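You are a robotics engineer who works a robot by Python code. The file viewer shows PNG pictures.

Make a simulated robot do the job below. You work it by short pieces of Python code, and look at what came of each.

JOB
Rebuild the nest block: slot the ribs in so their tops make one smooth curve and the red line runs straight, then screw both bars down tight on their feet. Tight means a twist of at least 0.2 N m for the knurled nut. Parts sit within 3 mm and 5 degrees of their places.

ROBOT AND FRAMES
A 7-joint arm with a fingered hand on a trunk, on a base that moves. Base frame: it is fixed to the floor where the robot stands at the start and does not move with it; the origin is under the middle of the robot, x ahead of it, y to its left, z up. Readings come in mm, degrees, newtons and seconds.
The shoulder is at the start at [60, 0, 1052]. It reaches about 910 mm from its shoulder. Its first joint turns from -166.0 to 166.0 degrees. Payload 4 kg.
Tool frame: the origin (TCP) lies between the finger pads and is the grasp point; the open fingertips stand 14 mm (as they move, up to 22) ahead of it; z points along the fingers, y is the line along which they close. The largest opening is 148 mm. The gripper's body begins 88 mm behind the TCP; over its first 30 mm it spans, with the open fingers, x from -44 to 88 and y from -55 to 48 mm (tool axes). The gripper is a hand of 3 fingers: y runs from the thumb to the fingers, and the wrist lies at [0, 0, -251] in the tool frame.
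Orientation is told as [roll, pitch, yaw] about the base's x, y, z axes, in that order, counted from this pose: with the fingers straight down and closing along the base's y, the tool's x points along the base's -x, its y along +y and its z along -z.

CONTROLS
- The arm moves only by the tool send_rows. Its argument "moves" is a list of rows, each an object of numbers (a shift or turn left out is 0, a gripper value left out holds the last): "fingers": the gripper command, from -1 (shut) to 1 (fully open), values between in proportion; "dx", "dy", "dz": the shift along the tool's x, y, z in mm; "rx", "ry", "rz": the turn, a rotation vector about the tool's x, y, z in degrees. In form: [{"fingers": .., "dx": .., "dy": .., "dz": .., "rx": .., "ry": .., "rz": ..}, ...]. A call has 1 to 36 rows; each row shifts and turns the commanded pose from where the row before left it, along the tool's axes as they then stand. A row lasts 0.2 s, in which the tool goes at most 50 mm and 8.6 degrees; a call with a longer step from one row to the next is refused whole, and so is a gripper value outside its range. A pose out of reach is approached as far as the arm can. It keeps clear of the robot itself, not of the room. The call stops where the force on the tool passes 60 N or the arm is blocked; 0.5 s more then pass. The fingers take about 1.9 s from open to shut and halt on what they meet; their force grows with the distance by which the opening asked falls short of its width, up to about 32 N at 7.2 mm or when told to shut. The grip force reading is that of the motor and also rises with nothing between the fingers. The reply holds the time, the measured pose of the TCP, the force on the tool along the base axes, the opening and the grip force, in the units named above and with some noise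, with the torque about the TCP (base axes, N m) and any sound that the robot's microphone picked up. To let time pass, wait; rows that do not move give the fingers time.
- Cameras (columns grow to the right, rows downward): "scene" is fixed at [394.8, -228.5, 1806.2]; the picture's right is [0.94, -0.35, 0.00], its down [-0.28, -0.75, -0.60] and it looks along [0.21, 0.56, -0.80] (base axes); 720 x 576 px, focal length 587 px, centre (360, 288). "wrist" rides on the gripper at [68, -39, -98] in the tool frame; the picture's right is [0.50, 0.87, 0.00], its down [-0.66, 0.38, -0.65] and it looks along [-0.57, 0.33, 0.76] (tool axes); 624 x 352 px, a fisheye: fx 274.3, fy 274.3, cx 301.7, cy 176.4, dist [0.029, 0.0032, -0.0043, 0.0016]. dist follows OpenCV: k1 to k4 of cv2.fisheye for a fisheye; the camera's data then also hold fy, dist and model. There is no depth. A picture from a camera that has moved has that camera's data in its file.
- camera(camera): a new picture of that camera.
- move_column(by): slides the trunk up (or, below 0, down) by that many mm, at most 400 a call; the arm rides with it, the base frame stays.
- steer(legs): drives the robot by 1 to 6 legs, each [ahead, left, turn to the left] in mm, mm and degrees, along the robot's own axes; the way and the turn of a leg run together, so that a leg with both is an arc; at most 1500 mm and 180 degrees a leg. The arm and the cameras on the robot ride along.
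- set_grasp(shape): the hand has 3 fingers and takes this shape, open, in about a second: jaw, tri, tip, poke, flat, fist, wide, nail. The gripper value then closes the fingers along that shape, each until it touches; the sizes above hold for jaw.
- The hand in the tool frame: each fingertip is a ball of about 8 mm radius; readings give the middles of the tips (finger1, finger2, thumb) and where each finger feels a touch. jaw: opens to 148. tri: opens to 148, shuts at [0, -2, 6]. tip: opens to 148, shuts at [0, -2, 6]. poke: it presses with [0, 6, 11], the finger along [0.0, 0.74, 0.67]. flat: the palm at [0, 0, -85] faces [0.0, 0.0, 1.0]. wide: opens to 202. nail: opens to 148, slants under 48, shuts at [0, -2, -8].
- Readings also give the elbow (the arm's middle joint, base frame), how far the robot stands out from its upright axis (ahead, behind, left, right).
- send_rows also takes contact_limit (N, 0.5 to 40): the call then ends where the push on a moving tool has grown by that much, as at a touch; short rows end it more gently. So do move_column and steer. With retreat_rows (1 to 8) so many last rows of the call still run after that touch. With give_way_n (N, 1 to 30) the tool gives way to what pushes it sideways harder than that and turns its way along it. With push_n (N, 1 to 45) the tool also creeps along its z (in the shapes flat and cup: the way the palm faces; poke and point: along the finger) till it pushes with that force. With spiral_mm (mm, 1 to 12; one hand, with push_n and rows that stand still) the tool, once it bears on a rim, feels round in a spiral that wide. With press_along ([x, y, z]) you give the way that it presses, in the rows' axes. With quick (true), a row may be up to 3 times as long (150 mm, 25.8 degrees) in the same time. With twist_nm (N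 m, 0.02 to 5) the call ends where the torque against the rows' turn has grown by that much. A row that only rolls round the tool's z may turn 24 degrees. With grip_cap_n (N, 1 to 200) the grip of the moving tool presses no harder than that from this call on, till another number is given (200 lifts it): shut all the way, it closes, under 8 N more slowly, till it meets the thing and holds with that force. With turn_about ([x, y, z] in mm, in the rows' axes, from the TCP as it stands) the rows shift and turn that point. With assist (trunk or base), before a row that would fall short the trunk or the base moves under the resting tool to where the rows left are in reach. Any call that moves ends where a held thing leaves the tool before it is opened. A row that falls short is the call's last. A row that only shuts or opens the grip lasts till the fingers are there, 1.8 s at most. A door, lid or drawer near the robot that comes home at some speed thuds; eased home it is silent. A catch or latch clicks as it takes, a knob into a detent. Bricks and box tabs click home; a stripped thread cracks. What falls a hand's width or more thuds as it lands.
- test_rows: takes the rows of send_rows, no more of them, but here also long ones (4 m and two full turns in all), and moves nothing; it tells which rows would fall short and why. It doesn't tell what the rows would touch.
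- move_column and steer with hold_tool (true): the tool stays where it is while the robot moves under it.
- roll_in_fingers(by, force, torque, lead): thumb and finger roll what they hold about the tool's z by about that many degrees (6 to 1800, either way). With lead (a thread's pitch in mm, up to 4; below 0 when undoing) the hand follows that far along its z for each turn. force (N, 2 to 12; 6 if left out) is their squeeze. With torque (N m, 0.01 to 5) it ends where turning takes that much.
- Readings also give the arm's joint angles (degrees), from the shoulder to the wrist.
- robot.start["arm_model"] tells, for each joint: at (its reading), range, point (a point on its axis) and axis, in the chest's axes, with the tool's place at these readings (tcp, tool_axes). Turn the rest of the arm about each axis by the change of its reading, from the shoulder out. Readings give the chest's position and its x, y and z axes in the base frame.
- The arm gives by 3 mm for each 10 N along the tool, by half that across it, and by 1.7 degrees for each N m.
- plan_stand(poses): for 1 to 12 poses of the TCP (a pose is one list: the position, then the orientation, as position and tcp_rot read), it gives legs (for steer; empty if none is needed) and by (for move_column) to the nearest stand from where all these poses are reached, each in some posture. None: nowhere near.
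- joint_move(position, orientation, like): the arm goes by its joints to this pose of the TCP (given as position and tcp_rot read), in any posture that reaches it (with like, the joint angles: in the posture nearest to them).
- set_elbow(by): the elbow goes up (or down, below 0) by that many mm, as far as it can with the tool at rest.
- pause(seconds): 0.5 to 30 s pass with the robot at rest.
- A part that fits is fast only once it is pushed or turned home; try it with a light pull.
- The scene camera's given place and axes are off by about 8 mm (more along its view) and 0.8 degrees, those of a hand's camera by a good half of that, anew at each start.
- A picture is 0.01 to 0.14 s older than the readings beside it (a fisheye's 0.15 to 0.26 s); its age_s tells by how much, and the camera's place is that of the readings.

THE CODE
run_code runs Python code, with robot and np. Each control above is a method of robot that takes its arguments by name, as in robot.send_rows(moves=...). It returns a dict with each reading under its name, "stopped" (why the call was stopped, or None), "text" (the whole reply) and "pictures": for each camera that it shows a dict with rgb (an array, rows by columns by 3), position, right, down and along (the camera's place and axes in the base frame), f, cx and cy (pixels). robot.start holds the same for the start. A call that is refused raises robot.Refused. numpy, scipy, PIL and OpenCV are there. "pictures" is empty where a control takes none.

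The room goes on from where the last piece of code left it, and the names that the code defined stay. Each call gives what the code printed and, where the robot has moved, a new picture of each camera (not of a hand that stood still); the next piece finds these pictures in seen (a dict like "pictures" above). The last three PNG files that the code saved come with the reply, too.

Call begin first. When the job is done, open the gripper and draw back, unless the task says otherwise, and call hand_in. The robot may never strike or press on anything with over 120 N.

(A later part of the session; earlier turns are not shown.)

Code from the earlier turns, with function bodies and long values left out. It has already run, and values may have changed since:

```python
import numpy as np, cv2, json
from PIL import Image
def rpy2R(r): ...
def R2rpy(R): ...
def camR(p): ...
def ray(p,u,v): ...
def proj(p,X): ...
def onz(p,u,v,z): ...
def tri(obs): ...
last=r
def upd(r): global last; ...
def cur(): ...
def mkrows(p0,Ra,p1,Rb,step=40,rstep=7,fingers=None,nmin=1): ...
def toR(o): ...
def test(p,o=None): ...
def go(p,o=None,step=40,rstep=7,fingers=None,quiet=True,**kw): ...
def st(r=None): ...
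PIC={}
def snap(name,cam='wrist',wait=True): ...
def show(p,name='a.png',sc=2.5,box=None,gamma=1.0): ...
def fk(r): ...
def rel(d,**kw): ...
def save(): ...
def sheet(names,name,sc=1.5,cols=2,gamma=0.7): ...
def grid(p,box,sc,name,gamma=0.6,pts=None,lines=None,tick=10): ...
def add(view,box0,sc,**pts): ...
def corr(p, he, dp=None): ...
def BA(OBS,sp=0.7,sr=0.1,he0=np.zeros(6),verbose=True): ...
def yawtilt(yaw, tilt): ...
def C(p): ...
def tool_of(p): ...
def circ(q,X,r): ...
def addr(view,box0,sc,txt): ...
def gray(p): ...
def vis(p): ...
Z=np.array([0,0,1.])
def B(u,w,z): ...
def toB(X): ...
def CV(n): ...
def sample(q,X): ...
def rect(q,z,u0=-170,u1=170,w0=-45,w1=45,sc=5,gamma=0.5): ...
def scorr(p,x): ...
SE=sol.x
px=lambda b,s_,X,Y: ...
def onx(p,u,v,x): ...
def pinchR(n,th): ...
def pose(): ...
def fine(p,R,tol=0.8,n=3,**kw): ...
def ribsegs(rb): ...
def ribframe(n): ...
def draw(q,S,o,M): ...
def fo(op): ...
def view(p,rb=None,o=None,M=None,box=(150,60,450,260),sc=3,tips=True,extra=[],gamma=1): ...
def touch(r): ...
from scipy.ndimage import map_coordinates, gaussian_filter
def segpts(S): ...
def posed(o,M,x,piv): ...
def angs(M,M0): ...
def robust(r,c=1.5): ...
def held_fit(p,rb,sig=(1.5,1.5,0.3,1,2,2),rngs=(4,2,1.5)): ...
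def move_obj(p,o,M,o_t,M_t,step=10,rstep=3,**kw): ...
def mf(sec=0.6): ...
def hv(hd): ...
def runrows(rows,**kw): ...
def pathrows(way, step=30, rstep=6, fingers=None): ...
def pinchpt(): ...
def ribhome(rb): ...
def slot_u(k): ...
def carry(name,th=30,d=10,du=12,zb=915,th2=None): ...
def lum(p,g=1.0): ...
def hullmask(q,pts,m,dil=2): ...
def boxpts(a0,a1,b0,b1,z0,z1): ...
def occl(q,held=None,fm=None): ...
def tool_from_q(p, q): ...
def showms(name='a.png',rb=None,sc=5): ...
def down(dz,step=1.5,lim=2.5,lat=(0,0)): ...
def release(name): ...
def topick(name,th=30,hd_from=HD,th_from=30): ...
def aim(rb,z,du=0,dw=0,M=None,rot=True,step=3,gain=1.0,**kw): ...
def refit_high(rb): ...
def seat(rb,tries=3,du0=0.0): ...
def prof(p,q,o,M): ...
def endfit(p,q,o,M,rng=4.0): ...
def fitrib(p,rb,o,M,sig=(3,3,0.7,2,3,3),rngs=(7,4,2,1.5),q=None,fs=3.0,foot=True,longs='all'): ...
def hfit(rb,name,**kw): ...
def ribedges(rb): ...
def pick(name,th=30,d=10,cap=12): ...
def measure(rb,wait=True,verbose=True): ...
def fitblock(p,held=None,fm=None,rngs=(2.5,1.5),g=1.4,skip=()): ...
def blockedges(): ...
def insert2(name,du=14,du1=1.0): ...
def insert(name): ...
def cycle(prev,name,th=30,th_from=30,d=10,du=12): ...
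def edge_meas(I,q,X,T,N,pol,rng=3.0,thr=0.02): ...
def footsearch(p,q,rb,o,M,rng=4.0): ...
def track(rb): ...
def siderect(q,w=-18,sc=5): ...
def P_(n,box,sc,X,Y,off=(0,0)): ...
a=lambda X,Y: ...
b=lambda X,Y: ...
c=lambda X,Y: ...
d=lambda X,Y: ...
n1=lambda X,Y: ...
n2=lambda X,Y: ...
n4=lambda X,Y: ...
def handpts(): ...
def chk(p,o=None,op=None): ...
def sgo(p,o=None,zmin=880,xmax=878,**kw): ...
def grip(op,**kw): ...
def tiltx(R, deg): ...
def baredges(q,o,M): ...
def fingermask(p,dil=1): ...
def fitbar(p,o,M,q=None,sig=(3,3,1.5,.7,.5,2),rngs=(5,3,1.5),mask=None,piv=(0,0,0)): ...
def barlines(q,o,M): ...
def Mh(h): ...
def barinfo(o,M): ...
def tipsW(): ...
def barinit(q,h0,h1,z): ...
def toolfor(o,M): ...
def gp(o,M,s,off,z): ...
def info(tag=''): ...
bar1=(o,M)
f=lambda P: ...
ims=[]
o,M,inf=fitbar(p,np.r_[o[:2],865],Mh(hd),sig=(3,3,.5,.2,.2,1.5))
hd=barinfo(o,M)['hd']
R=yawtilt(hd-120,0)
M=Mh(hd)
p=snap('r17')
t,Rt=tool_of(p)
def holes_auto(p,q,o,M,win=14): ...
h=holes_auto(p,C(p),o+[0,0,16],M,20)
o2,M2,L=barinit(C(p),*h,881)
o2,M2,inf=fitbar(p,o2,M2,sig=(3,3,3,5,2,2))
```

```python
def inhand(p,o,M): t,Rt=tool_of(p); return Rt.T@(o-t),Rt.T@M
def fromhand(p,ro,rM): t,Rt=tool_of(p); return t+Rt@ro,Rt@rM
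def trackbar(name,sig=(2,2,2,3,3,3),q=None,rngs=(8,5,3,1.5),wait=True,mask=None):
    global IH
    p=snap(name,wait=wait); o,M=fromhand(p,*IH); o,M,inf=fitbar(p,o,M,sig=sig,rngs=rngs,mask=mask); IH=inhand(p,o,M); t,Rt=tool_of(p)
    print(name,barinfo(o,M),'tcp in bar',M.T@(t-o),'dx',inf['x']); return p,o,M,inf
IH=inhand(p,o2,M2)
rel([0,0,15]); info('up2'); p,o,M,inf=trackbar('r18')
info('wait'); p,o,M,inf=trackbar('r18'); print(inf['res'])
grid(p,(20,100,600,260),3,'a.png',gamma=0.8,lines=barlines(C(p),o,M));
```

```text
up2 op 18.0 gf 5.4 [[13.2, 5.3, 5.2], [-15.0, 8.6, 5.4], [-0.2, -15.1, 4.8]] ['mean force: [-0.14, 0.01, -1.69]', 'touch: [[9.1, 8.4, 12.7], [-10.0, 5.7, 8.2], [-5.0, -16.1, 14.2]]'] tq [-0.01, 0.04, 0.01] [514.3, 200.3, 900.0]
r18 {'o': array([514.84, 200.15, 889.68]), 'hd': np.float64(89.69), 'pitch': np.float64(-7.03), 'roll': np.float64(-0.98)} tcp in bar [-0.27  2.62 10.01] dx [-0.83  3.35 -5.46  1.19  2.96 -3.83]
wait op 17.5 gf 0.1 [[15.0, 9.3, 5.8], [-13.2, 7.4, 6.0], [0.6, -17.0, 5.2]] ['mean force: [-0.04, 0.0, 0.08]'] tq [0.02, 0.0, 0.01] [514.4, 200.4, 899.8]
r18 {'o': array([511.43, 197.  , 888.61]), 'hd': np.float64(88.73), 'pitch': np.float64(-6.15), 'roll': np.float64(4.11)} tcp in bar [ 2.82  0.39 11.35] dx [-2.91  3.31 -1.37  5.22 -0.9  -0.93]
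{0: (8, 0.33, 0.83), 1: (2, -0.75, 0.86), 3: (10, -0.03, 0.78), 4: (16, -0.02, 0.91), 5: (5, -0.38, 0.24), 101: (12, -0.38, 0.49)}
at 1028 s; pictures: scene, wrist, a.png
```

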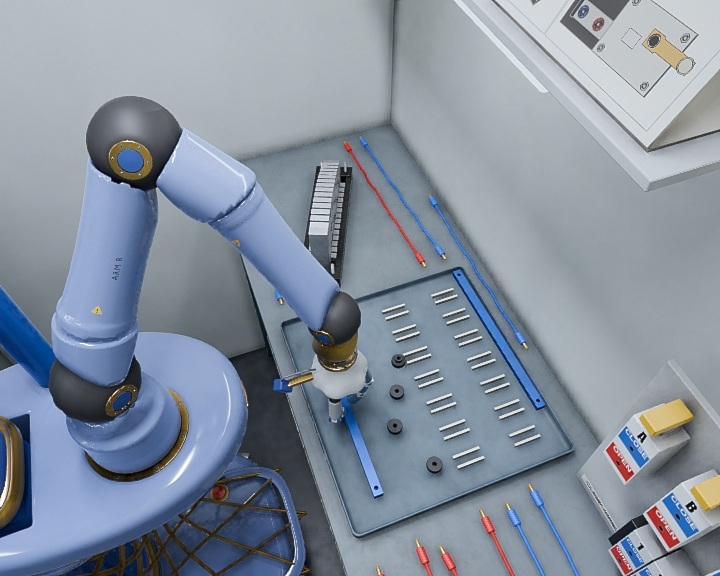

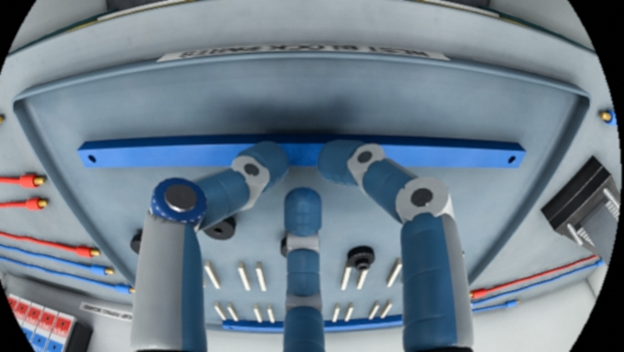

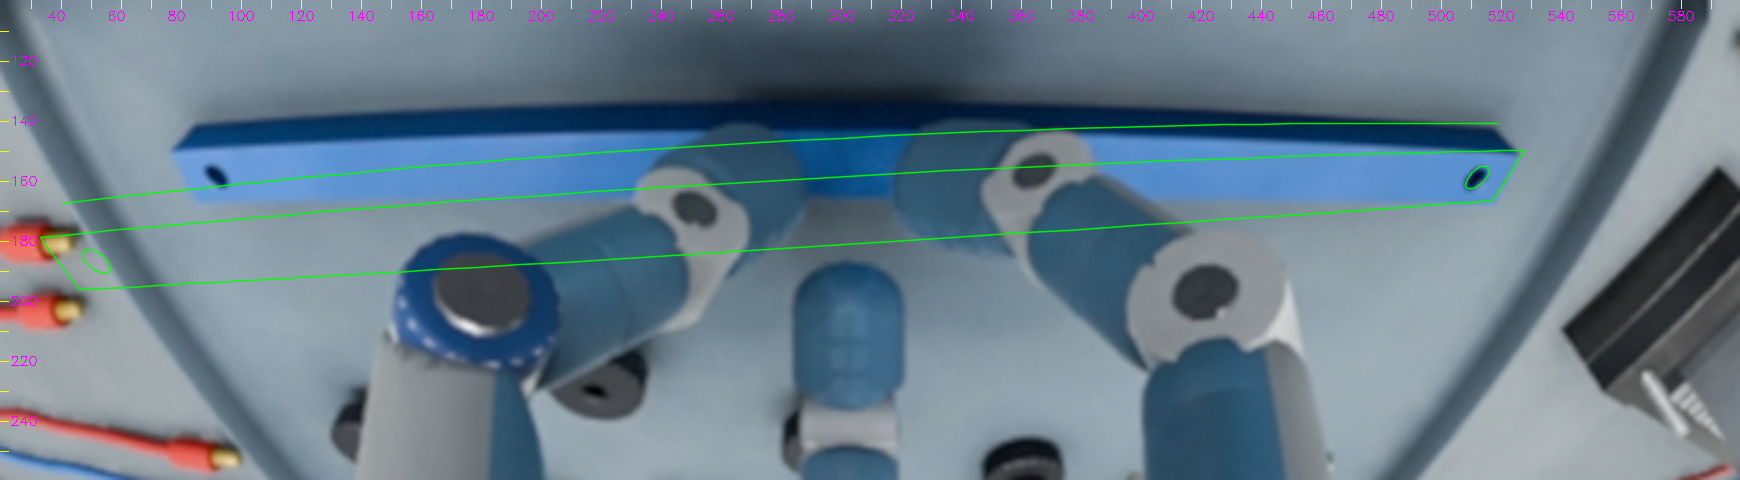

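```python
rel([0,0,15]); upd(robot.set_grasp(shape='nail'))
for op in [48,40,30,20]:
    r=grip(op); print(op,r['opening'],r['fingertips'])
p=snap('n20'); r=grip(42); print(r['fingertips'])
p=snap('r19'); t,Rt=tool_of(p)
h=holes_auto(p,C(p),np.array([512,200,865.]),Mh(90),20); o,M,L=barinit(C(p),*h,865); print(h,L)
o,M,inf=fitbar(p,o,M,sig=(3,3,.5,.2,.2,2)); print(barinfo(o,M),inf['res']); bar1=(o,M)
Image.fromarray(np.vstack([grid(PIC['n20'],(180,100,430,280),5,None,gamma=0.8),grid(p,(180,100,430,280),5,None,gamma=0.8)])).save('a.png')
```

```text
48 48.2 [[28.0, 15.8, -8.1], [-27.0, 16.7, -8.1], [-0.3, -33.2, -7.9]]
40 39.4 [[22.9, 13.3, -9.6], [-23.3, 13.1, -8.2], [-1.0, -28.4, -8.5]]
30 27.7 [[18.5, 10.3, -8.9], [-19.4, 11.3, -7.9], [0.3, -22.9, -8.3]]
20 19.3 [[15.8, 7.8, -8.7], [-14.6, 8.8, -9.6], [-0.1, -16.9, -8.8]]
[[24.9, 13.5, -9.0], [-24.8, 13.8, -8.0], [0.1, -28.8, -8.2]]
[(np.int64(92), np.int64(156)), (np.int64(511), np.int64(157))] 302.889916605671
{'o': array([518.53, 205.23, 865.93]), 'hd': np.float64(89.04), 'pitch': np.float64(-0.18), 'roll': np.float64(-0.03)} {0: (32, -0.34, 0.33), 1: (5, -0.07, 0.1), 2: (3, 1.46, 0.18), 3: (55, -0.07, 0.26), 4: (64, -0.08, 0.37), 5: (5, -0.06, 0.05), 6: (3, 1.39, 0.19), 99: (12, -0.56, 0.12), 101: (12, -0.55, 0.18)}
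at 1038 s; pictures: scene, wrist, a.png
```

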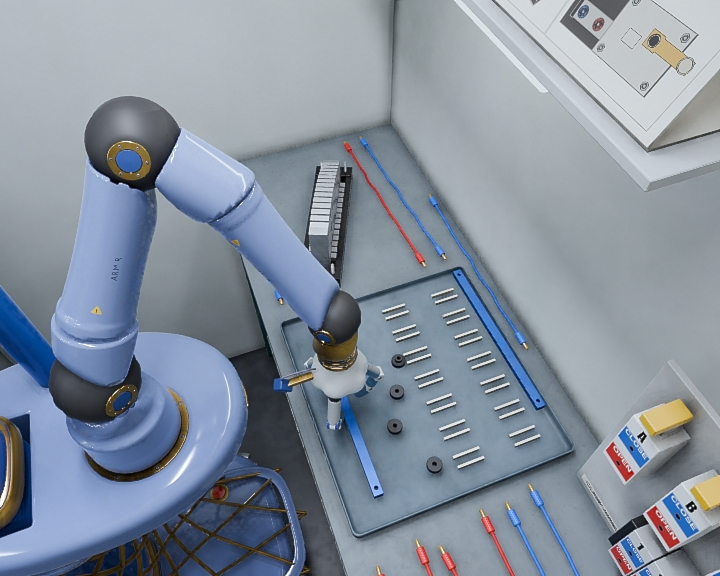

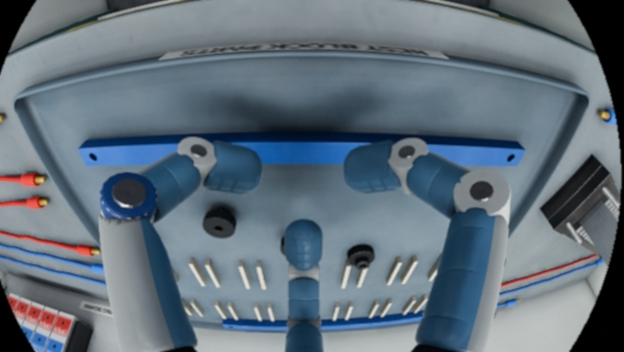

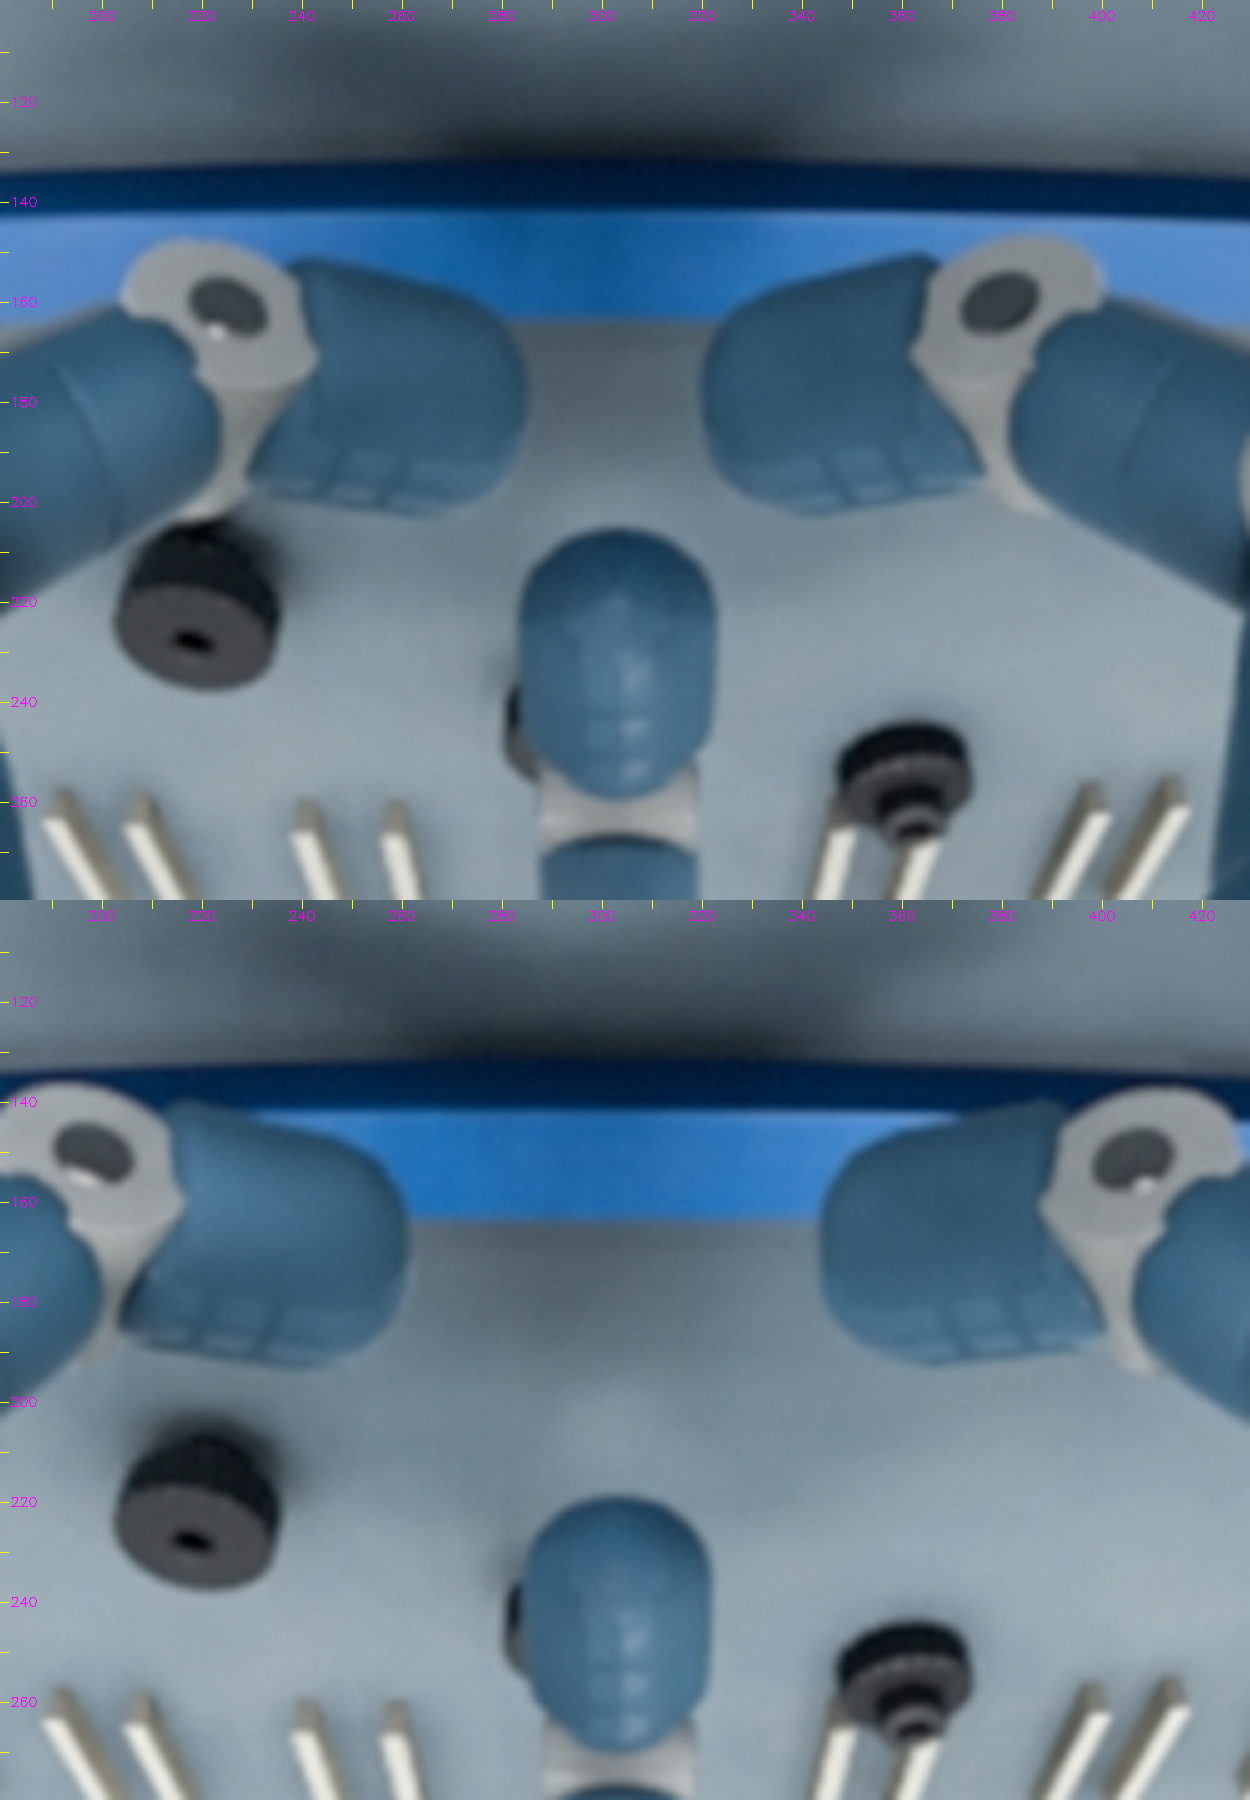

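```python
o,M=bar1; hd=barinfo(o,M)['hd']; R=yawtilt(hd-120,0); M=Mh(hd)
go(gp(o,M,0,4.5,880),R); t,Rt,p=fine(gp(o,M,0,4.5,872),R)
go(gp(o,M,0,4.5,860),R,step=6,contact_limit=3)
t,Rt,p=fine(gp(o,M,0,4.5,858),R,tol=0.6,contact_limit=3)
r=go(gp(o,M,0,4.5,850),R,step=2,contact_limit=2.5); info('floor')
print(M.T@(cur()[0]-o))
r=upd(robot.send_rows(moves=[dict(fingers=-1),dict(),dict()],grip_cap_n=10,push_n=3)); info('shut'); info('shut')
rel([0,0,4]); rel([0,0,5]); info('up')
p=snap('r20'); t,Rt=tool_of(p)
h=holes_auto(p,C(p),o+[0,0,9],M,20); print(h)
o2,M2,L=barinit(C(p),*h,874); print(L)
o2,M2,inf=fitbar(p,o2,M2,sig=(3,3,3,5,2,2)); print(barinfo(o2,M2),inf['res'],M2.T@(t-o2))
grid(p,(20,100,600,260),3,'a.png',gamma=0.8,lines=barlines(C(p),o2,M2));
```

```text
go [514.03 205.31 860.  ] err [-0.13 -2.31 -1.5 ] 0.21
STOPPED: stopped in row 4: the force on the tool changed by as much as was asked; the commanded pose now lies on the row's line, as far along as the tool got
floor op 42.2 gf 0.1 [[24.9, 13.5, -9.0], [-24.8, 13.8, -9.3], [0.1, -28.8, -8.2]] ['mean force: [0.07, 0.08, 1.26]', 'touch: [-, -, [-1.3, -28.8, -0.4]]'] tq [-0.02, -0.01, -0.02] [513.8, 205.5, 853.7]
[  0.19   4.73 -12.23]
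shut op 18.1 gf 10.3 [[9.6, 1.5, -10.2], [-18.6, 9.0, -9.0], [-0.4, -15.9, -9.6]] ['mean force: [0.22, 0.25, 1.75]', 'touch: [[3.7, 4.0, -5.4], [-13.5, 7.6, -6.3], [-5.2, -10.9, -5.6]]'] tq [0.01, -0.05, -0.03] [514.6, 205.2, 853.0]
shut op 18.4 gf 10.4 [[9.6, 1.5, -10.2], [-18.6, 9.0, -9.0], [-0.4, -15.9, -9.6]] ['mean force: [0.03, -0.17, 0.84]', 'touch: [[4.5, 4.2, -5.5], [-14.0, 7.0, -7.1], [-5.4, -10.5, -3.9]]'] tq [-0.01, -0.04, -0.04] [514.6, 205.2, 853.0]
up op 17.4 gf 9.5 [[9.7, 1.4, -9.9], [-18.3, 9.4, -8.4], [0.2, -15.2, -11.0]] ['mean force: [-0.06, -0.33, -1.68]', 'touch: [[3.1, 3.1, -5.6], [-14.3, 5.9, -8.2], [-5.1, -11.0, -6.5]]'] tq [0.04, 0.02, 0.02] [513.8, 205.5, 861.2]
[(np.int64(59), np.int64(208)), (np.int64(549), np.int64(203))]
301.7105686941309
{'o': array([518.45, 202.98, 874.62]), 'hd': np.float64(90.46), 'pitch': np.float64(1.53), 'roll': np.float64(-0.5)} {0: (27, -0.06, 0.19), 1: (5, -0.12, 0.13), 2: (3, 1.28, 0.11), 3: (30, -0.0, 0.18), 4: (12, -1.16, 0.46), 5: (5, -0.35, 0.2), 99: (12, -0.45, 0.17), 101: (12, -0.64, 0.54)} [  2.55   6.31 -13.28]
at 1051 s; pictures: scene, wrist, a.png
```

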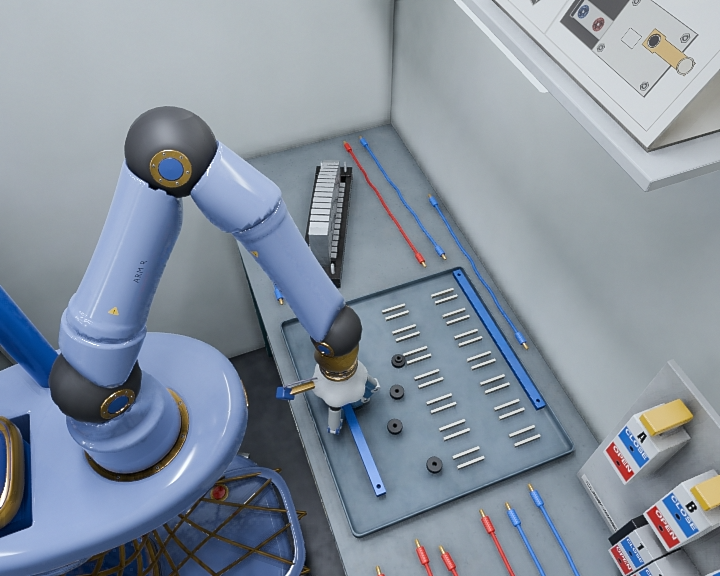

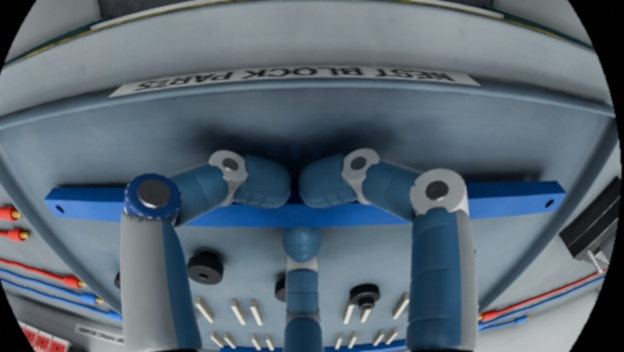

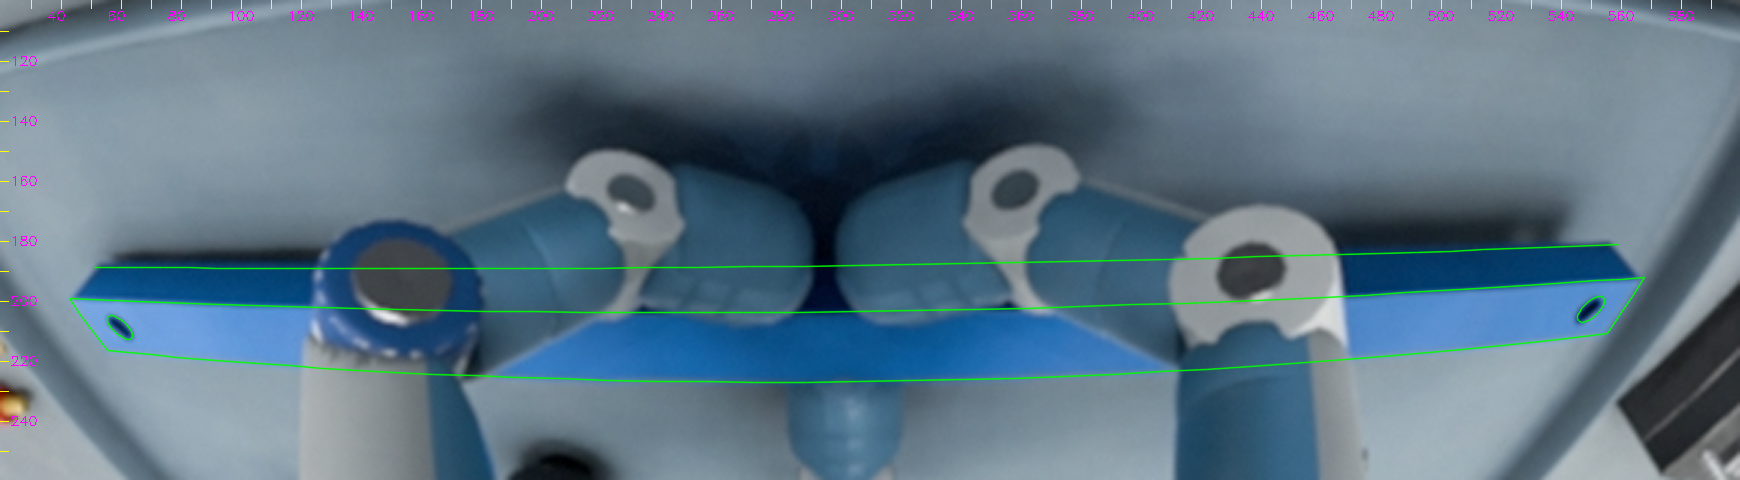

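```python
IH=inhand(p,o2,M2)
def fingerjoint(p,uv,k,side=10):
    q=C(p); t,Rt=tool_of(p); a=np.radians([30,150,-90][k]); e=np.array([np.cos(a),np.sin(a),0]); n=np.array([-e[1],e[0],0])
    o_,d=ray(q,*uv); o_=Rt.T@(o_-t); d=Rt.T@d; sd=np.sign(o_@n)*side; X=o_+d*(sd-o_@n)/(d@n); return round(X@e,1),round(X[2],1)
print('nail',[fingerjoint(p,uv,k) for uv,k in[((153,192),2),((230,164),2),((437,190),0),((358,163),0)]])
print('nail42',[fingerjoint(PIC['r19'],uv,k) for uv,k in[((128,191),2),((198,150),2),((481,191),0),((406,152),0)]])
print('tri',[fingerjoint(PIC['r17'],uv,k) for uv,k in[((181,196),2),((256,174),2),((411,196),0),((347,161),0)]])
print('tri54',[fingerjoint(PIC['r7'],uv,k) for uv,k in[((141,192),2),((214,157),2),((459,191),0),((403,142),0)]])
def fingermask(p,dil=1):
    q=C(p); t,Rt=tool_of(p); m=np.zeros((352,624),np.uint8)
    for f in np.array(p['tips'],float):
        r=np.hypot(f[0],f[1]); e=np.array([f[0]/r,f[1]/r,0])
        if f[2]<-5: J=[(f,10.5),(e*(r+20)+[0,0,-19],12),(e*(r*0.4+52)+[0,0,-45],15),(e*42+[0,0,-86],15)]
        else: J=[(f,10.5),(e*(r+13)+[0,0,f[2]-19],12),(e*(r*0.45+42)+[0,0,-47],15),(e*42+[0,0,-86],15)]
        for (A,ra),(B_,rb) in zip(J[:-1],J[1:]):
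            uv=np.r_[circ(q,t+Rt@A,ra),circ(q,t+Rt@B_,rb)]; cv2.fillConvexPoly(m,cv2.convexHull(np.round(uv).astype(np.int32)),1)
    return cv2.dilate(m,np.ones((2*dil+1,)*2,np.uint8))
rel([0,0,8]); info('up2'); p,o,M,inf=trackbar('r21')
upd(robot.pause(seconds=4)); info('wait'); p,o,M,inf=trackbar('r21'); print(inf['res'])
cs,_=cv2.findContours(fingermask(p),cv2.RETR_LIST,cv2.CHAIN_APPROX_NONE)
grid(p,(20,100,600,300),3,'a.png',gamma=0.8,lines=barlines(C(p),o,M)+[c[:,0] for c in cs]);
```

```text
nail [(np.float64(57.0), np.float64(-42.9)), (np.float64(36.7), np.float64(-17.0)), (np.float64(53.1), np.float64(-41.0)), (np.float64(31.0), np.float64(-13.5))]
nail42 [(np.float64(63.9), np.float64(-46.2)), (np.float64(49.9), np.float64(-16.7)), (np.float64(64.7), np.float64(-48.0)), (np.float64(49.5), np.float64(-18.9))]
tri [(np.float64(48.6), np.float64(-40.2)), (np.float64(26.0), np.float64(-16.6)), (np.float64(44.9), np.float64(-39.1)), (np.float64(26.8), np.float64(-9.5))]
tri54 [(np.float64(60.2), np.float64(-44.6)), (np.float64(43.3), np.float64(-16.9)), (np.float64(58.9), np.float64(-44.7)), (np.float64(50.2), np.float64(-12.9))]
up2 op 17.2 gf 10.0 [[9.7, 1.4, -9.9], [-18.2, 10.4, -8.8], [0.2, -15.2, -11.0]] ['mean force: [-0.06, -0.09, -1.68]', 'touch: [[2.9, 3.2, -4.7], [-14.1, 6.0, -8.3], [-5.7, -9.8, -6.6]]'] tq [-0.01, 0.03, 0.02] [514.2, 204.2, 870.0]
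r21 {'o': array([517.93, 199.64, 883.39]), 'hd': np.float64(90.59), 'pitch': np.float64(1.62), 'roll': np.float64(0.01)} tcp in bar [  3.56   5.88 -13.65] dx [-1.03  0.31  0.31  0.51 -0.1   0.07]
wait op 17.9 gf 10.4 [[9.7, 1.4, -9.9], [-18.2, 10.4, -8.8], [0.2, -15.2, -11.0]] ['mean force: [0.02, -0.41, -1.57]', 'touch: [[2.9, 3.8, -6.4], [-14.1, 6.3, -7.2], [-5.1, -11.2, -7.8]]'] tq [0.04, 0.02, 0.02] [514.2, 204.1, 870.0]
r21 {'o': array([518.08, 198.9 , 883.18]), 'hd': np.float64(89.98), 'pitch': np.float64(2.28), 'roll': np.float64(-1.36)} tcp in bar [  4.09   6.39 -13.36] dx [-0.74 -0.13 -0.18 -1.39 -0.65 -0.62]
{0: (29, -0.17, 0.46), 1: (5, -0.19, 0.2), 2: (3, 1.14, 0.05), 3: (23, 0.03, 0.15), 4: (17, -0.65, 0.4), 5: (5, -0.68, 0.06), 6: (2, 1.32, 0.12), 99: (12, -0.45, 0.22), 101: (12, -0.57, 0.6)}
at 1059 s; pictures: scene, wrist, a.png
```

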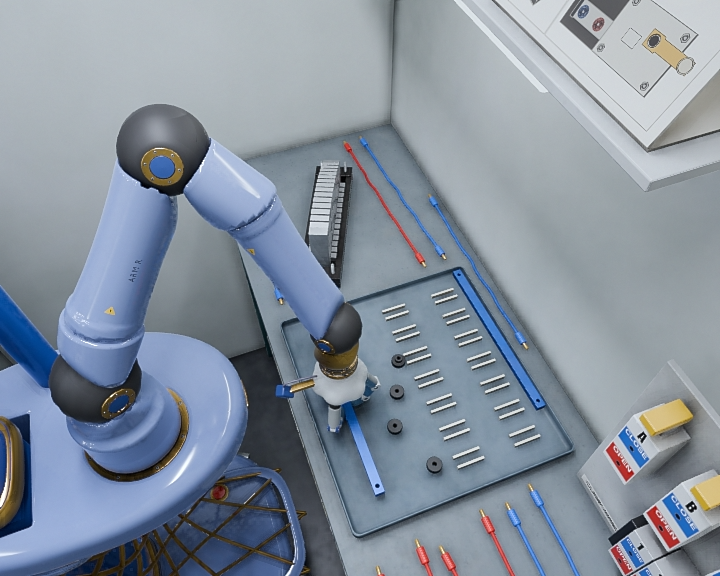

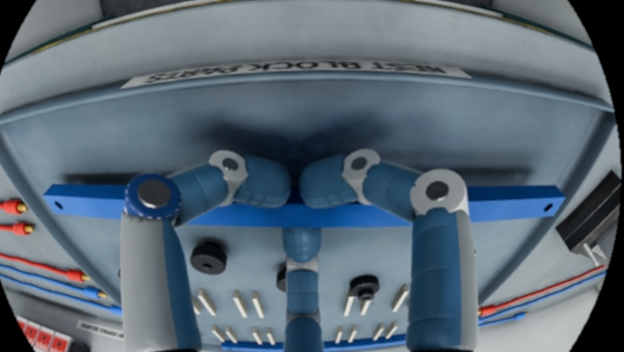

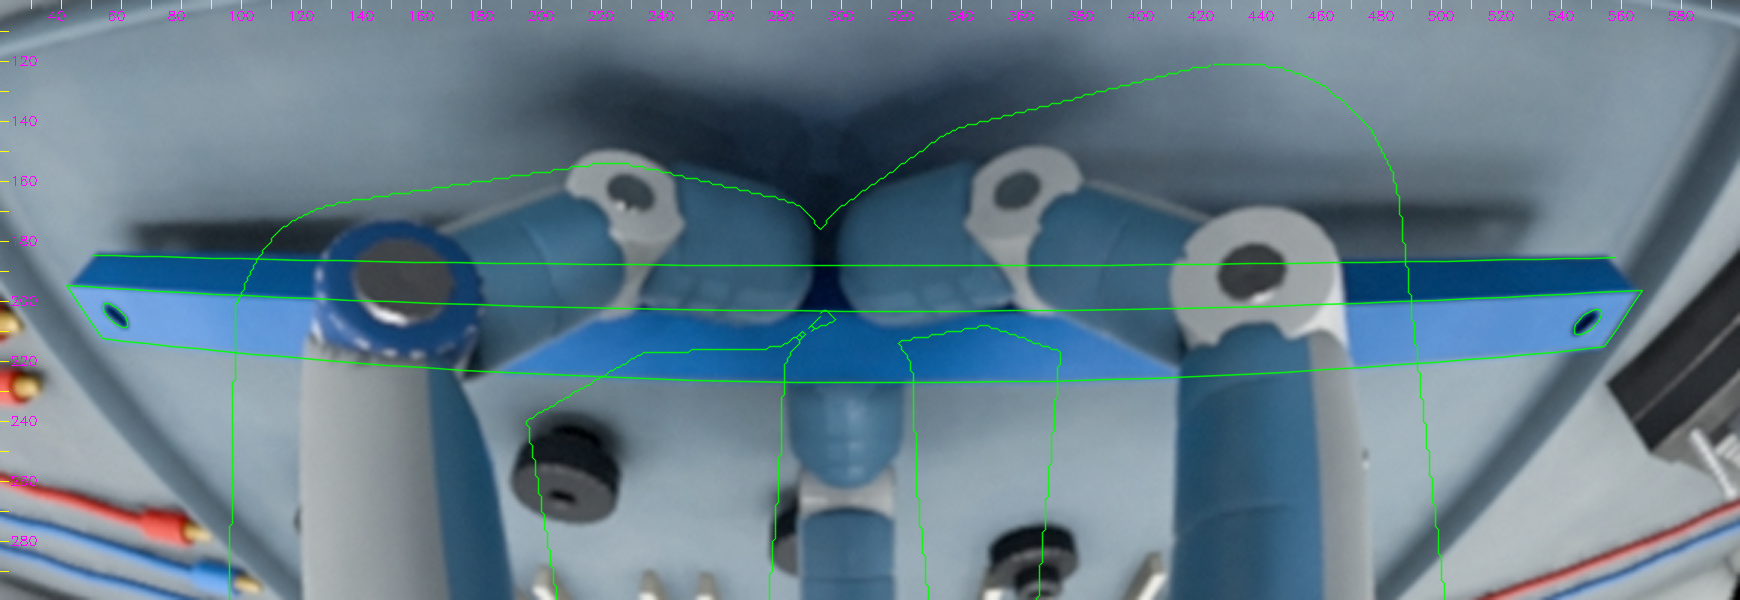

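```python
def fingermask(p,dil=1):
    q=C(p); t,Rt=tool_of(p); m=np.zeros((352,624),np.uint8)
    for f,a in zip(np.array(p['tips'],float),np.radians([30,150,-90])):
        e=np.array([np.cos(a),np.sin(a),0]); r=f@e
        if f[2]<-5: J=[(f,10.5),(e*(r+21)+[0,0,-17],11),(e*(r*0.55+48)+[0,0,-44],13),(e*42+[0,0,-86],13)]
        else: J=[(f,10.5),(e*(r+13)+[0,0,-15],11),(e*(r*0.6+39)+[0,0,-42],13),(e*42+[0,0,-86],13)]
        for (A,ra),(B_,rb) in zip(J[:-1],J[1:]):
            uv=np.r_[circ(q,t+Rt@A,ra),circ(q,t+Rt@B_,rb)]; cv2.fillConvexPoly(m,cv2.convexHull(np.round(uv).astype(np.int32)),1)
    return cv2.dilate(m,np.ones((2*dil+1,)*2,np.uint8))
p=PIC['r20']; IH=inhand(p,o2,M2)
def toolfor(hole,s,M):
    o=hole-M[:,0]*s; R=M@IH[1].T; return o-R@IH[0],R
sNL=B(-150,-27,908.)
tg,Rg=toolfor(sNL+[0,0,24],-150,Mh(92.5)); print(tg,R2rpy(Rg),test(tg,Rg))
t,R=cur()
go([t[0]-6,t[1],tg[2]],Rg,step=12,rstep=1)
go([472,330,tg[2]],Rg,step=20); info('a')
go([472,560,tg[2]],Rg,step=20)
go([tg[0]-8,tg[1],tg[2]],Rg,step=15); info('b')
p,o,M,inf=trackbar('r22',sig=(.7,1,1,1,1,1)); print(toB(o-150*M[:,0]))
s=snap('sc22','scene',wait=False); qs=scorr(s,SE)
u,v=proj(qs,sNL)[0].astype(int)
A=grid(p,(20,100,600,300),3,None,gamma=0.8,lines=barlines(C(p),o,M)+[proj(C(p),np.linspace(sNL,sNL-27*Z,5))])
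Image.fromarray(A).save('a.png')
grid(s,(u-30,v-40,u+30,v+25),14,'b.png',gamma=0.8,lines=barlines(qs,o,M)+[proj(qs,np.linspace(sNL,sNL-27*Z,5))]);
```

```text
[528.9  653.22 918.72] [ -1.31   0.14 -28.88] every row is in reach
fingertips at the last pose, as now bent (base frame): [[524.0, 661.0, 927.0], [552.0, 655.0, 926.0], [524.0, 642.0, 927.0]]
go [472.   330.   918.72] err [ 0.1   1.7  -2.12] 0.25
a op 18.1 gf 10.2 [[9.7, 1.4, -9.9], [-18.2, 10.4, -8.8], [0.2, -15.2, -11.0]] ['mean force: [-0.01, -0.01, -1.7]', 'touch: [[2.7, 3.8, -6.1], [-13.4, 6.9, -7.2], [-4.7, -11.1, -8.1]]'] tq [-0.04, 0.04, 0.01] [471.8, 330.6, 916.4]
go [472.   560.   918.72] err [ 0.5  -2.8  -1.02] 0.24
go [520.9  653.22 918.72] err [2.1  2.58 1.58] 0.17
b op 17.6 gf 9.9 [[10.2, 1.3, -10.6], [-18.2, 10.4, -8.8], [0.2, -15.2, -11.0]] ['mean force: [0.05, 0.02, -1.6]', 'touch: [[3.1, 3.2, -5.5], [-12.8, 6.4, -8.2], [-3.8, -11.7, -6.9]]'] tq [0.02, 0.01, -0.01] [522.8, 655.8, 920.1]
r22 {'o': array([526.97, 654.21, 934.12]), 'hd': np.float64(92.19), 'pitch': np.float64(-0.05), 'roll': np.float64(-0.75)} tcp in bar [  2.13   6.96 -12.78] dx [ 0.45 -0.51 -0.42 -0.6   0.21 -0.18]
[-150.84  -36.66  934.25]
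at 1070 s; pictures: scene, wrist, a.png, b.png
```

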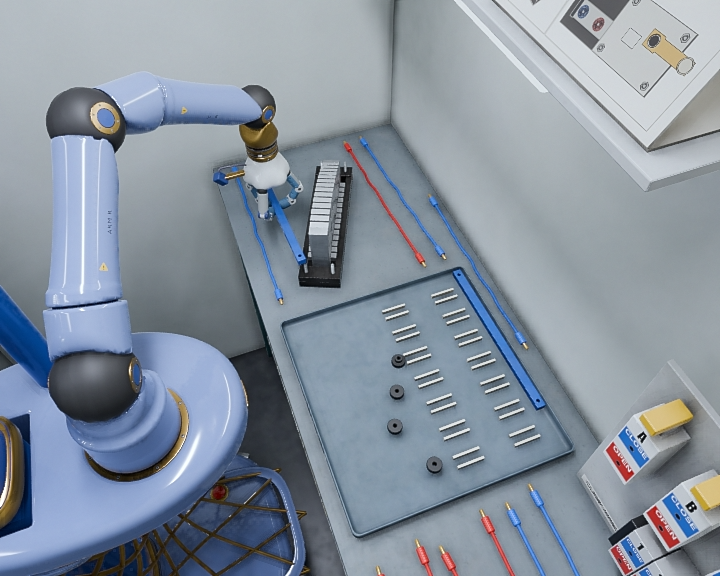

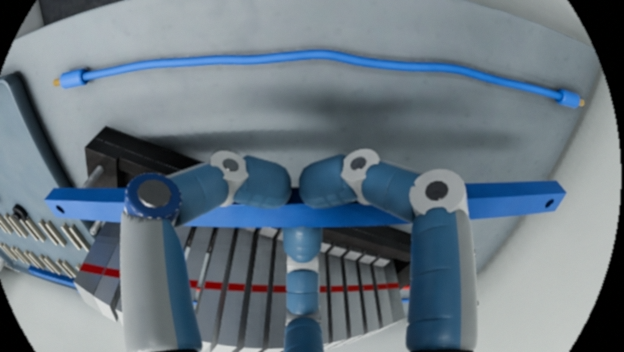

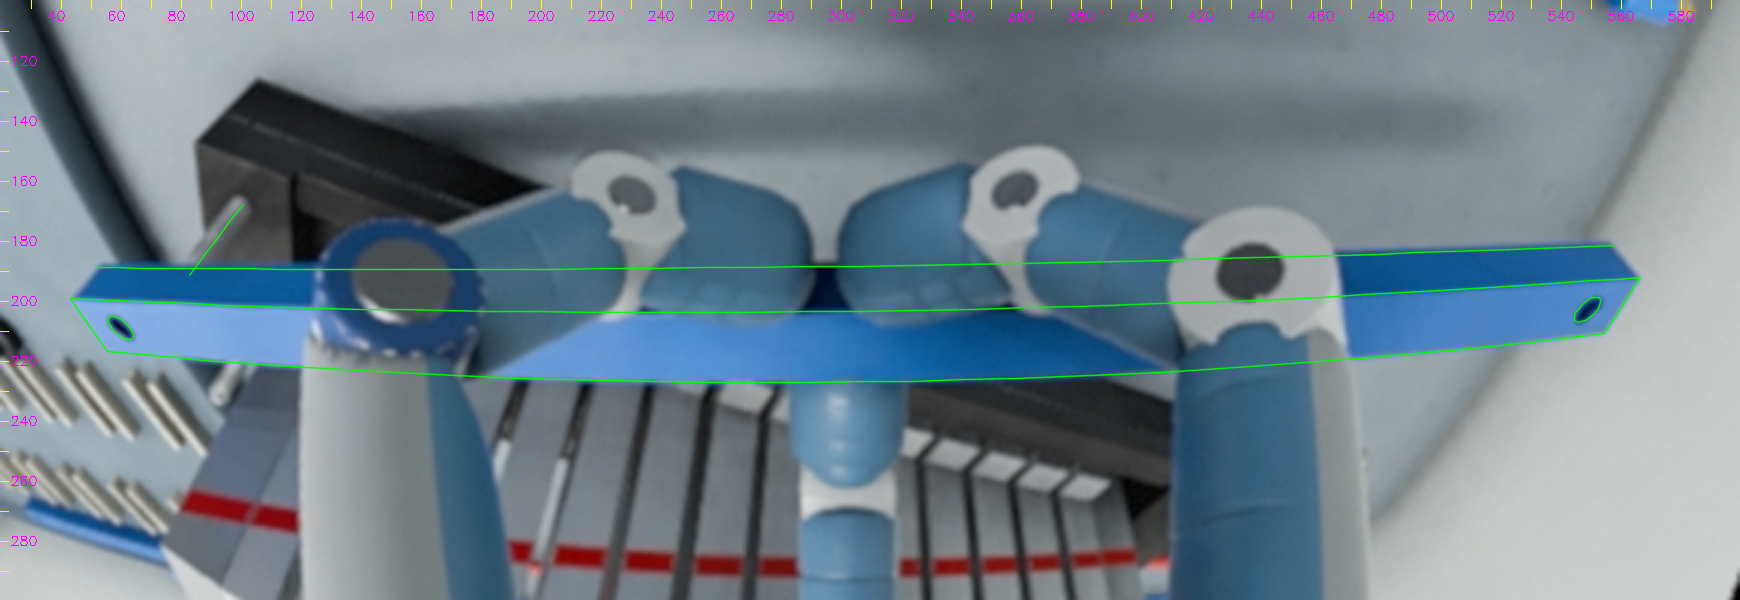

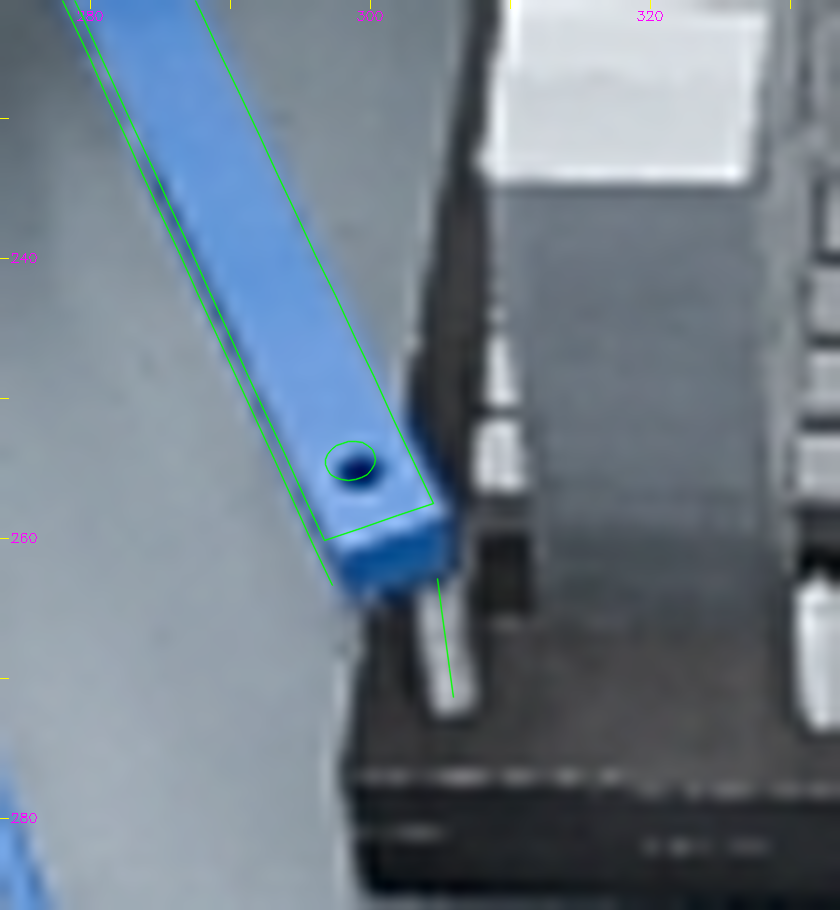

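```python
def _em2(I,q,X,T,N,pol,rng,thr):
    uv=proj(q,X); t=proj(q,X+0.3*T)-uv; t/=np.linalg.norm(t,axis=1)[:,None]
    n=np.c_[t[:,1],-t[:,0]]; sg=np.sign(np.sum((proj(q,X+0.3*N)-uv)*n,1)); n*=sg[:,None]
    return uv,n
def studoff(q,S,z1=900,z0=881,rad=3.1):
    I=cv2.GaussianBlur(q['rgb'][...,0].astype(float)/255,(0,0),0.3); d=S-q['position']; d[2]=0; d/=np.linalg.norm(d); a=np.cross(d,Z)
    X=[];T=[];N=[];W=[]
    for s in(-1,1):
        for z in np.linspace(z0+2,z1,8): X.append(np.r_[S[:2],z]+a*s*rad);T.append(Z);N.append(a*s);W.append(1)
    for th in np.radians([-50,-25,0,25,50]):
        n=-d*np.cos(th)+a*np.sin(th); X.append(np.r_[S[:2],z0]+n*rad);T.append(np.cross(n,Z));N.append(n);W.append(1.5)
    uv,n=_em2(I,q,np.array(X),np.array(T),np.array(N),None,0,0); W=np.array(W)
    def sc(dl):
        A=uv+dl-0.7*n; Bq=uv+dl+0.7*n
        return -np.sum(W*(map_coordinates(I,[A[:,1],A[:,0]],order=1)-map_coordinates(I,[Bq[:,1],Bq[:,0]],order=1)))
    g=np.arange(-4,4.01,0.25); best=min(((sc(np.array([i,j])),i,j) for i in g for j in g))
    from scipy.optimize import minimize
    r=minimize(sc,np.array(best[1:]),method='Nelder-Mead',options=dict(initial_simplex=np.array(best[1:])+np.array([[0,0],[.3,0],[0,.3]])))
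    return r.x,-r.fun
def holepx(q,X,win=4,rad=None):
    I=(q['rgb'][...,2].astype(float)/255)**1.5; u,v=np.round(proj(q,X)[0]).astype(int)
    th=np.linspace(0,2*np.pi,24,endpoint=False); ring=lambda r:proj(q,X+r*np.c_[np.cos(th),np.sin(th),0*th])-proj(q,X)
    inn=np.r_[ring(1.0),ring(2.2)]; out=np.r_[ring(4.8),ring(5.6)]
    def sc(c):
        A=c+inn;Bq=c+out
        return np.mean(map_coordinates(I,[A[:,1],A[:,0]],order=3,prefilter=False))-np.mean(map_coordinates(I,[Bq[:,1],Bq[:,0]],order=3,prefilter=False))
    g=np.arange(-win,win+.01,0.5); best=min(((sc(np.array([u+i,v+j])),u+i,v+j) for i in g for j in g))
    from scipy.optimize import minimize
    r=minimize(sc,np.array(best[1:]),method='Nelder-Mead',options=dict(initial_simplex=np.array(best[1:])+np.array([[0,0],[.3,0],[0,.3]])))
    return r.x,-r.fun
def hole_vs_stud(p,s,S,guess,z1=897,show=None):
    qw=C(p); qs=scorr(s,SE); obs=[]; ims=[]
    for q,k in((qw,24),(qs,12)):
        dl,c1=studoff(q,S,z1=z1); h,c2=holepx(q,guess); obs.append((q,*(h-dl))); print('  off',dl,round(c1,1),'hole',h,round(c2,2))
        u,v=np.round((h+proj(q,S-20*Z)[0])/2).astype(int); u=max(u,k*3//2); k=k*3//2
        ims.append(grid(q,(u-k,v-k,u+k,v+k),720//(2*k),None,gamma=0.7,pts=[h],lines=[proj(q,np.linspace(S+12*Z,S-27*Z,5))+dl]))
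    if show: Image.fromarray(np.hstack(ims)).save(show)
    X,e=tri(obs); print('hole-stud',X-S,e); return X,obs
X,obs=hole_vs_stud(p,s,sNL,o-150*M[:,0],show='a.png'); print('model',o-150*M[:,0]-sNL)
```

```text
off [-0.53  0.61] 1.9 hole [ 59.71 208.72] 0.58
  off [-0.15 -0.19] 8.0 hole [299.27 255.25] 0.43
hole-stud [-8.04  1.5  24.64] [array([-0., -0.]), array([ 0., -0.])]
model [-9.14  3.24 26.25]
at 1070 s; pictures: a.png
```

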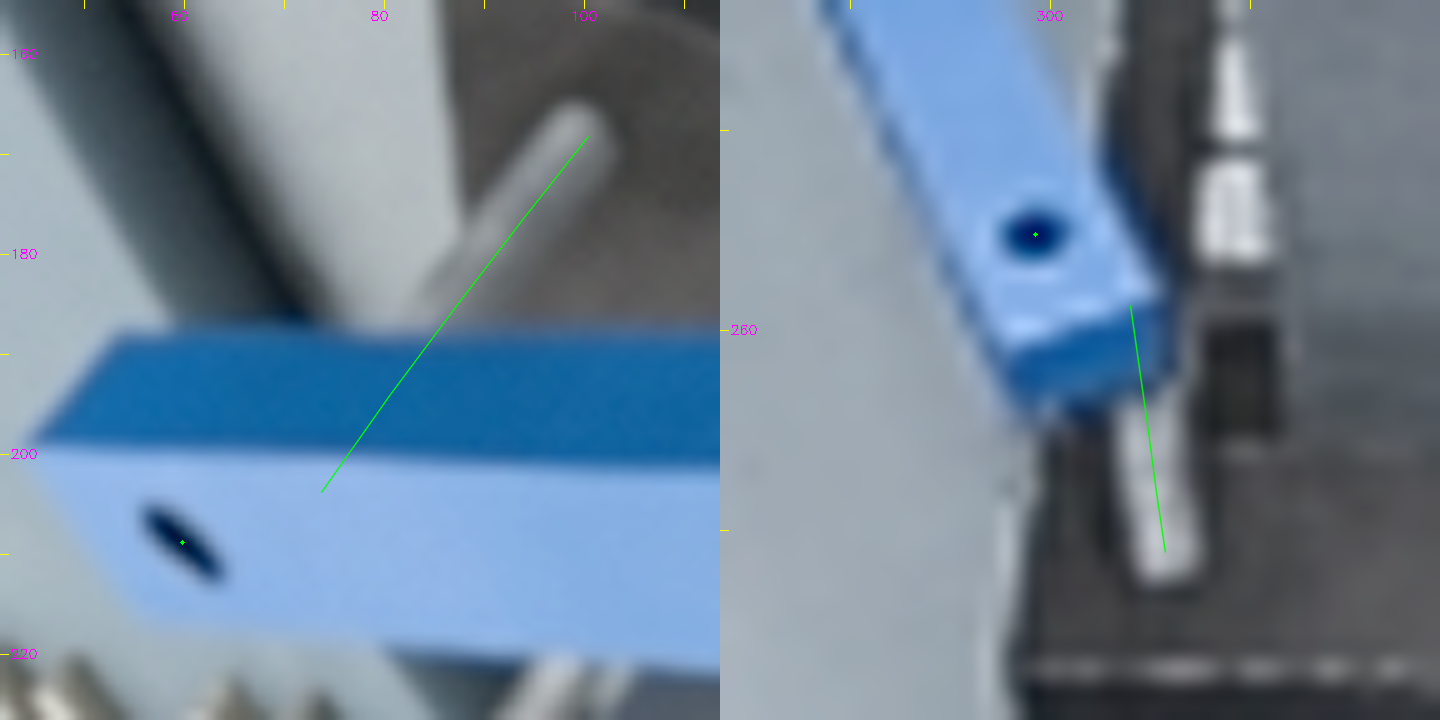

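```python
def meas(S,guess,name='h',show='a.png',z1=895):
    p=snap(name); s=snap(name+'s','scene',wait=False); X,obs=hole_vs_stud(p,s,S,guess,z1=z1,show=show); return X
d=sNL+[0,0,14]-X; rel(d*[1,1,0]+[0,0,-4]); rel([0,0,d[2]+4],contact_limit=2)
X=meas(sNL,sNL+[0,0,14])
for k in range(3):
    d=sNL+[0,0,13]-X
    if np.linalg.norm(d[:2])<0.6: break
    rel(d*0.8,contact_limit=2); X=meas(sNL,X+d*0.8)
info()
```

```text
off [-0.49  1.6 ] 0.9 hole [ 59.44 207.1 ] 0.59
  off [0.02 0.17] 6.8 hole [303.14 258.31] 0.42
hole-stud [-1.93  0.81 14.17] [array([0.2, 0.4]), array([-0.1,  0.1])]
  off [-0.74 -1.58] 0.8 hole [ 59.51 205.46] 0.59
  off [0.02 0.17] 4.6 hole [304.12 258.95] 0.44
hole-stud [-0.13 -1.13 14.28] [array([-0.2, -0.4]), array([ 0.1, -0.1])]
  off [-1.61  1.85] 0.7 hole [ 61.55 201.29] 0.61
  off [0.1  0.17] 2.4 hole [304.07 260.65] 0.42
hole-stud [-0.75  0.59  7.01] [array([0. , 0.1]), array([-0.,  0.])]
  off [-1.92  0.71] 0.6 hole [ 61.03 201.64] 0.54
  off [0.02 0.17] 5.2 hole [304.31 258.8 ] 0.42
hole-stud [ 0.16  0.49 12.12] [array([0.2, 0.5]), array([-0.1,  0.1])]
 op 17.6 gf 10.1 [[10.1, 2.1, -11.2], [-18.2, 10.4, -8.8], [0.2, -15.2, -11.0]] ['mean force: [0.07, -0.21, -1.54]', 'touch: [[2.9, 4.5, -6.6], [-13.7, 7.8, -6.7], [-5.4, -11.1, -7.3]]'] tq [0.01, -0.02, 0.01] [532.1, 653.3, 912.5]
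at 1076 s; pictures: scene, wrist, a.png
```

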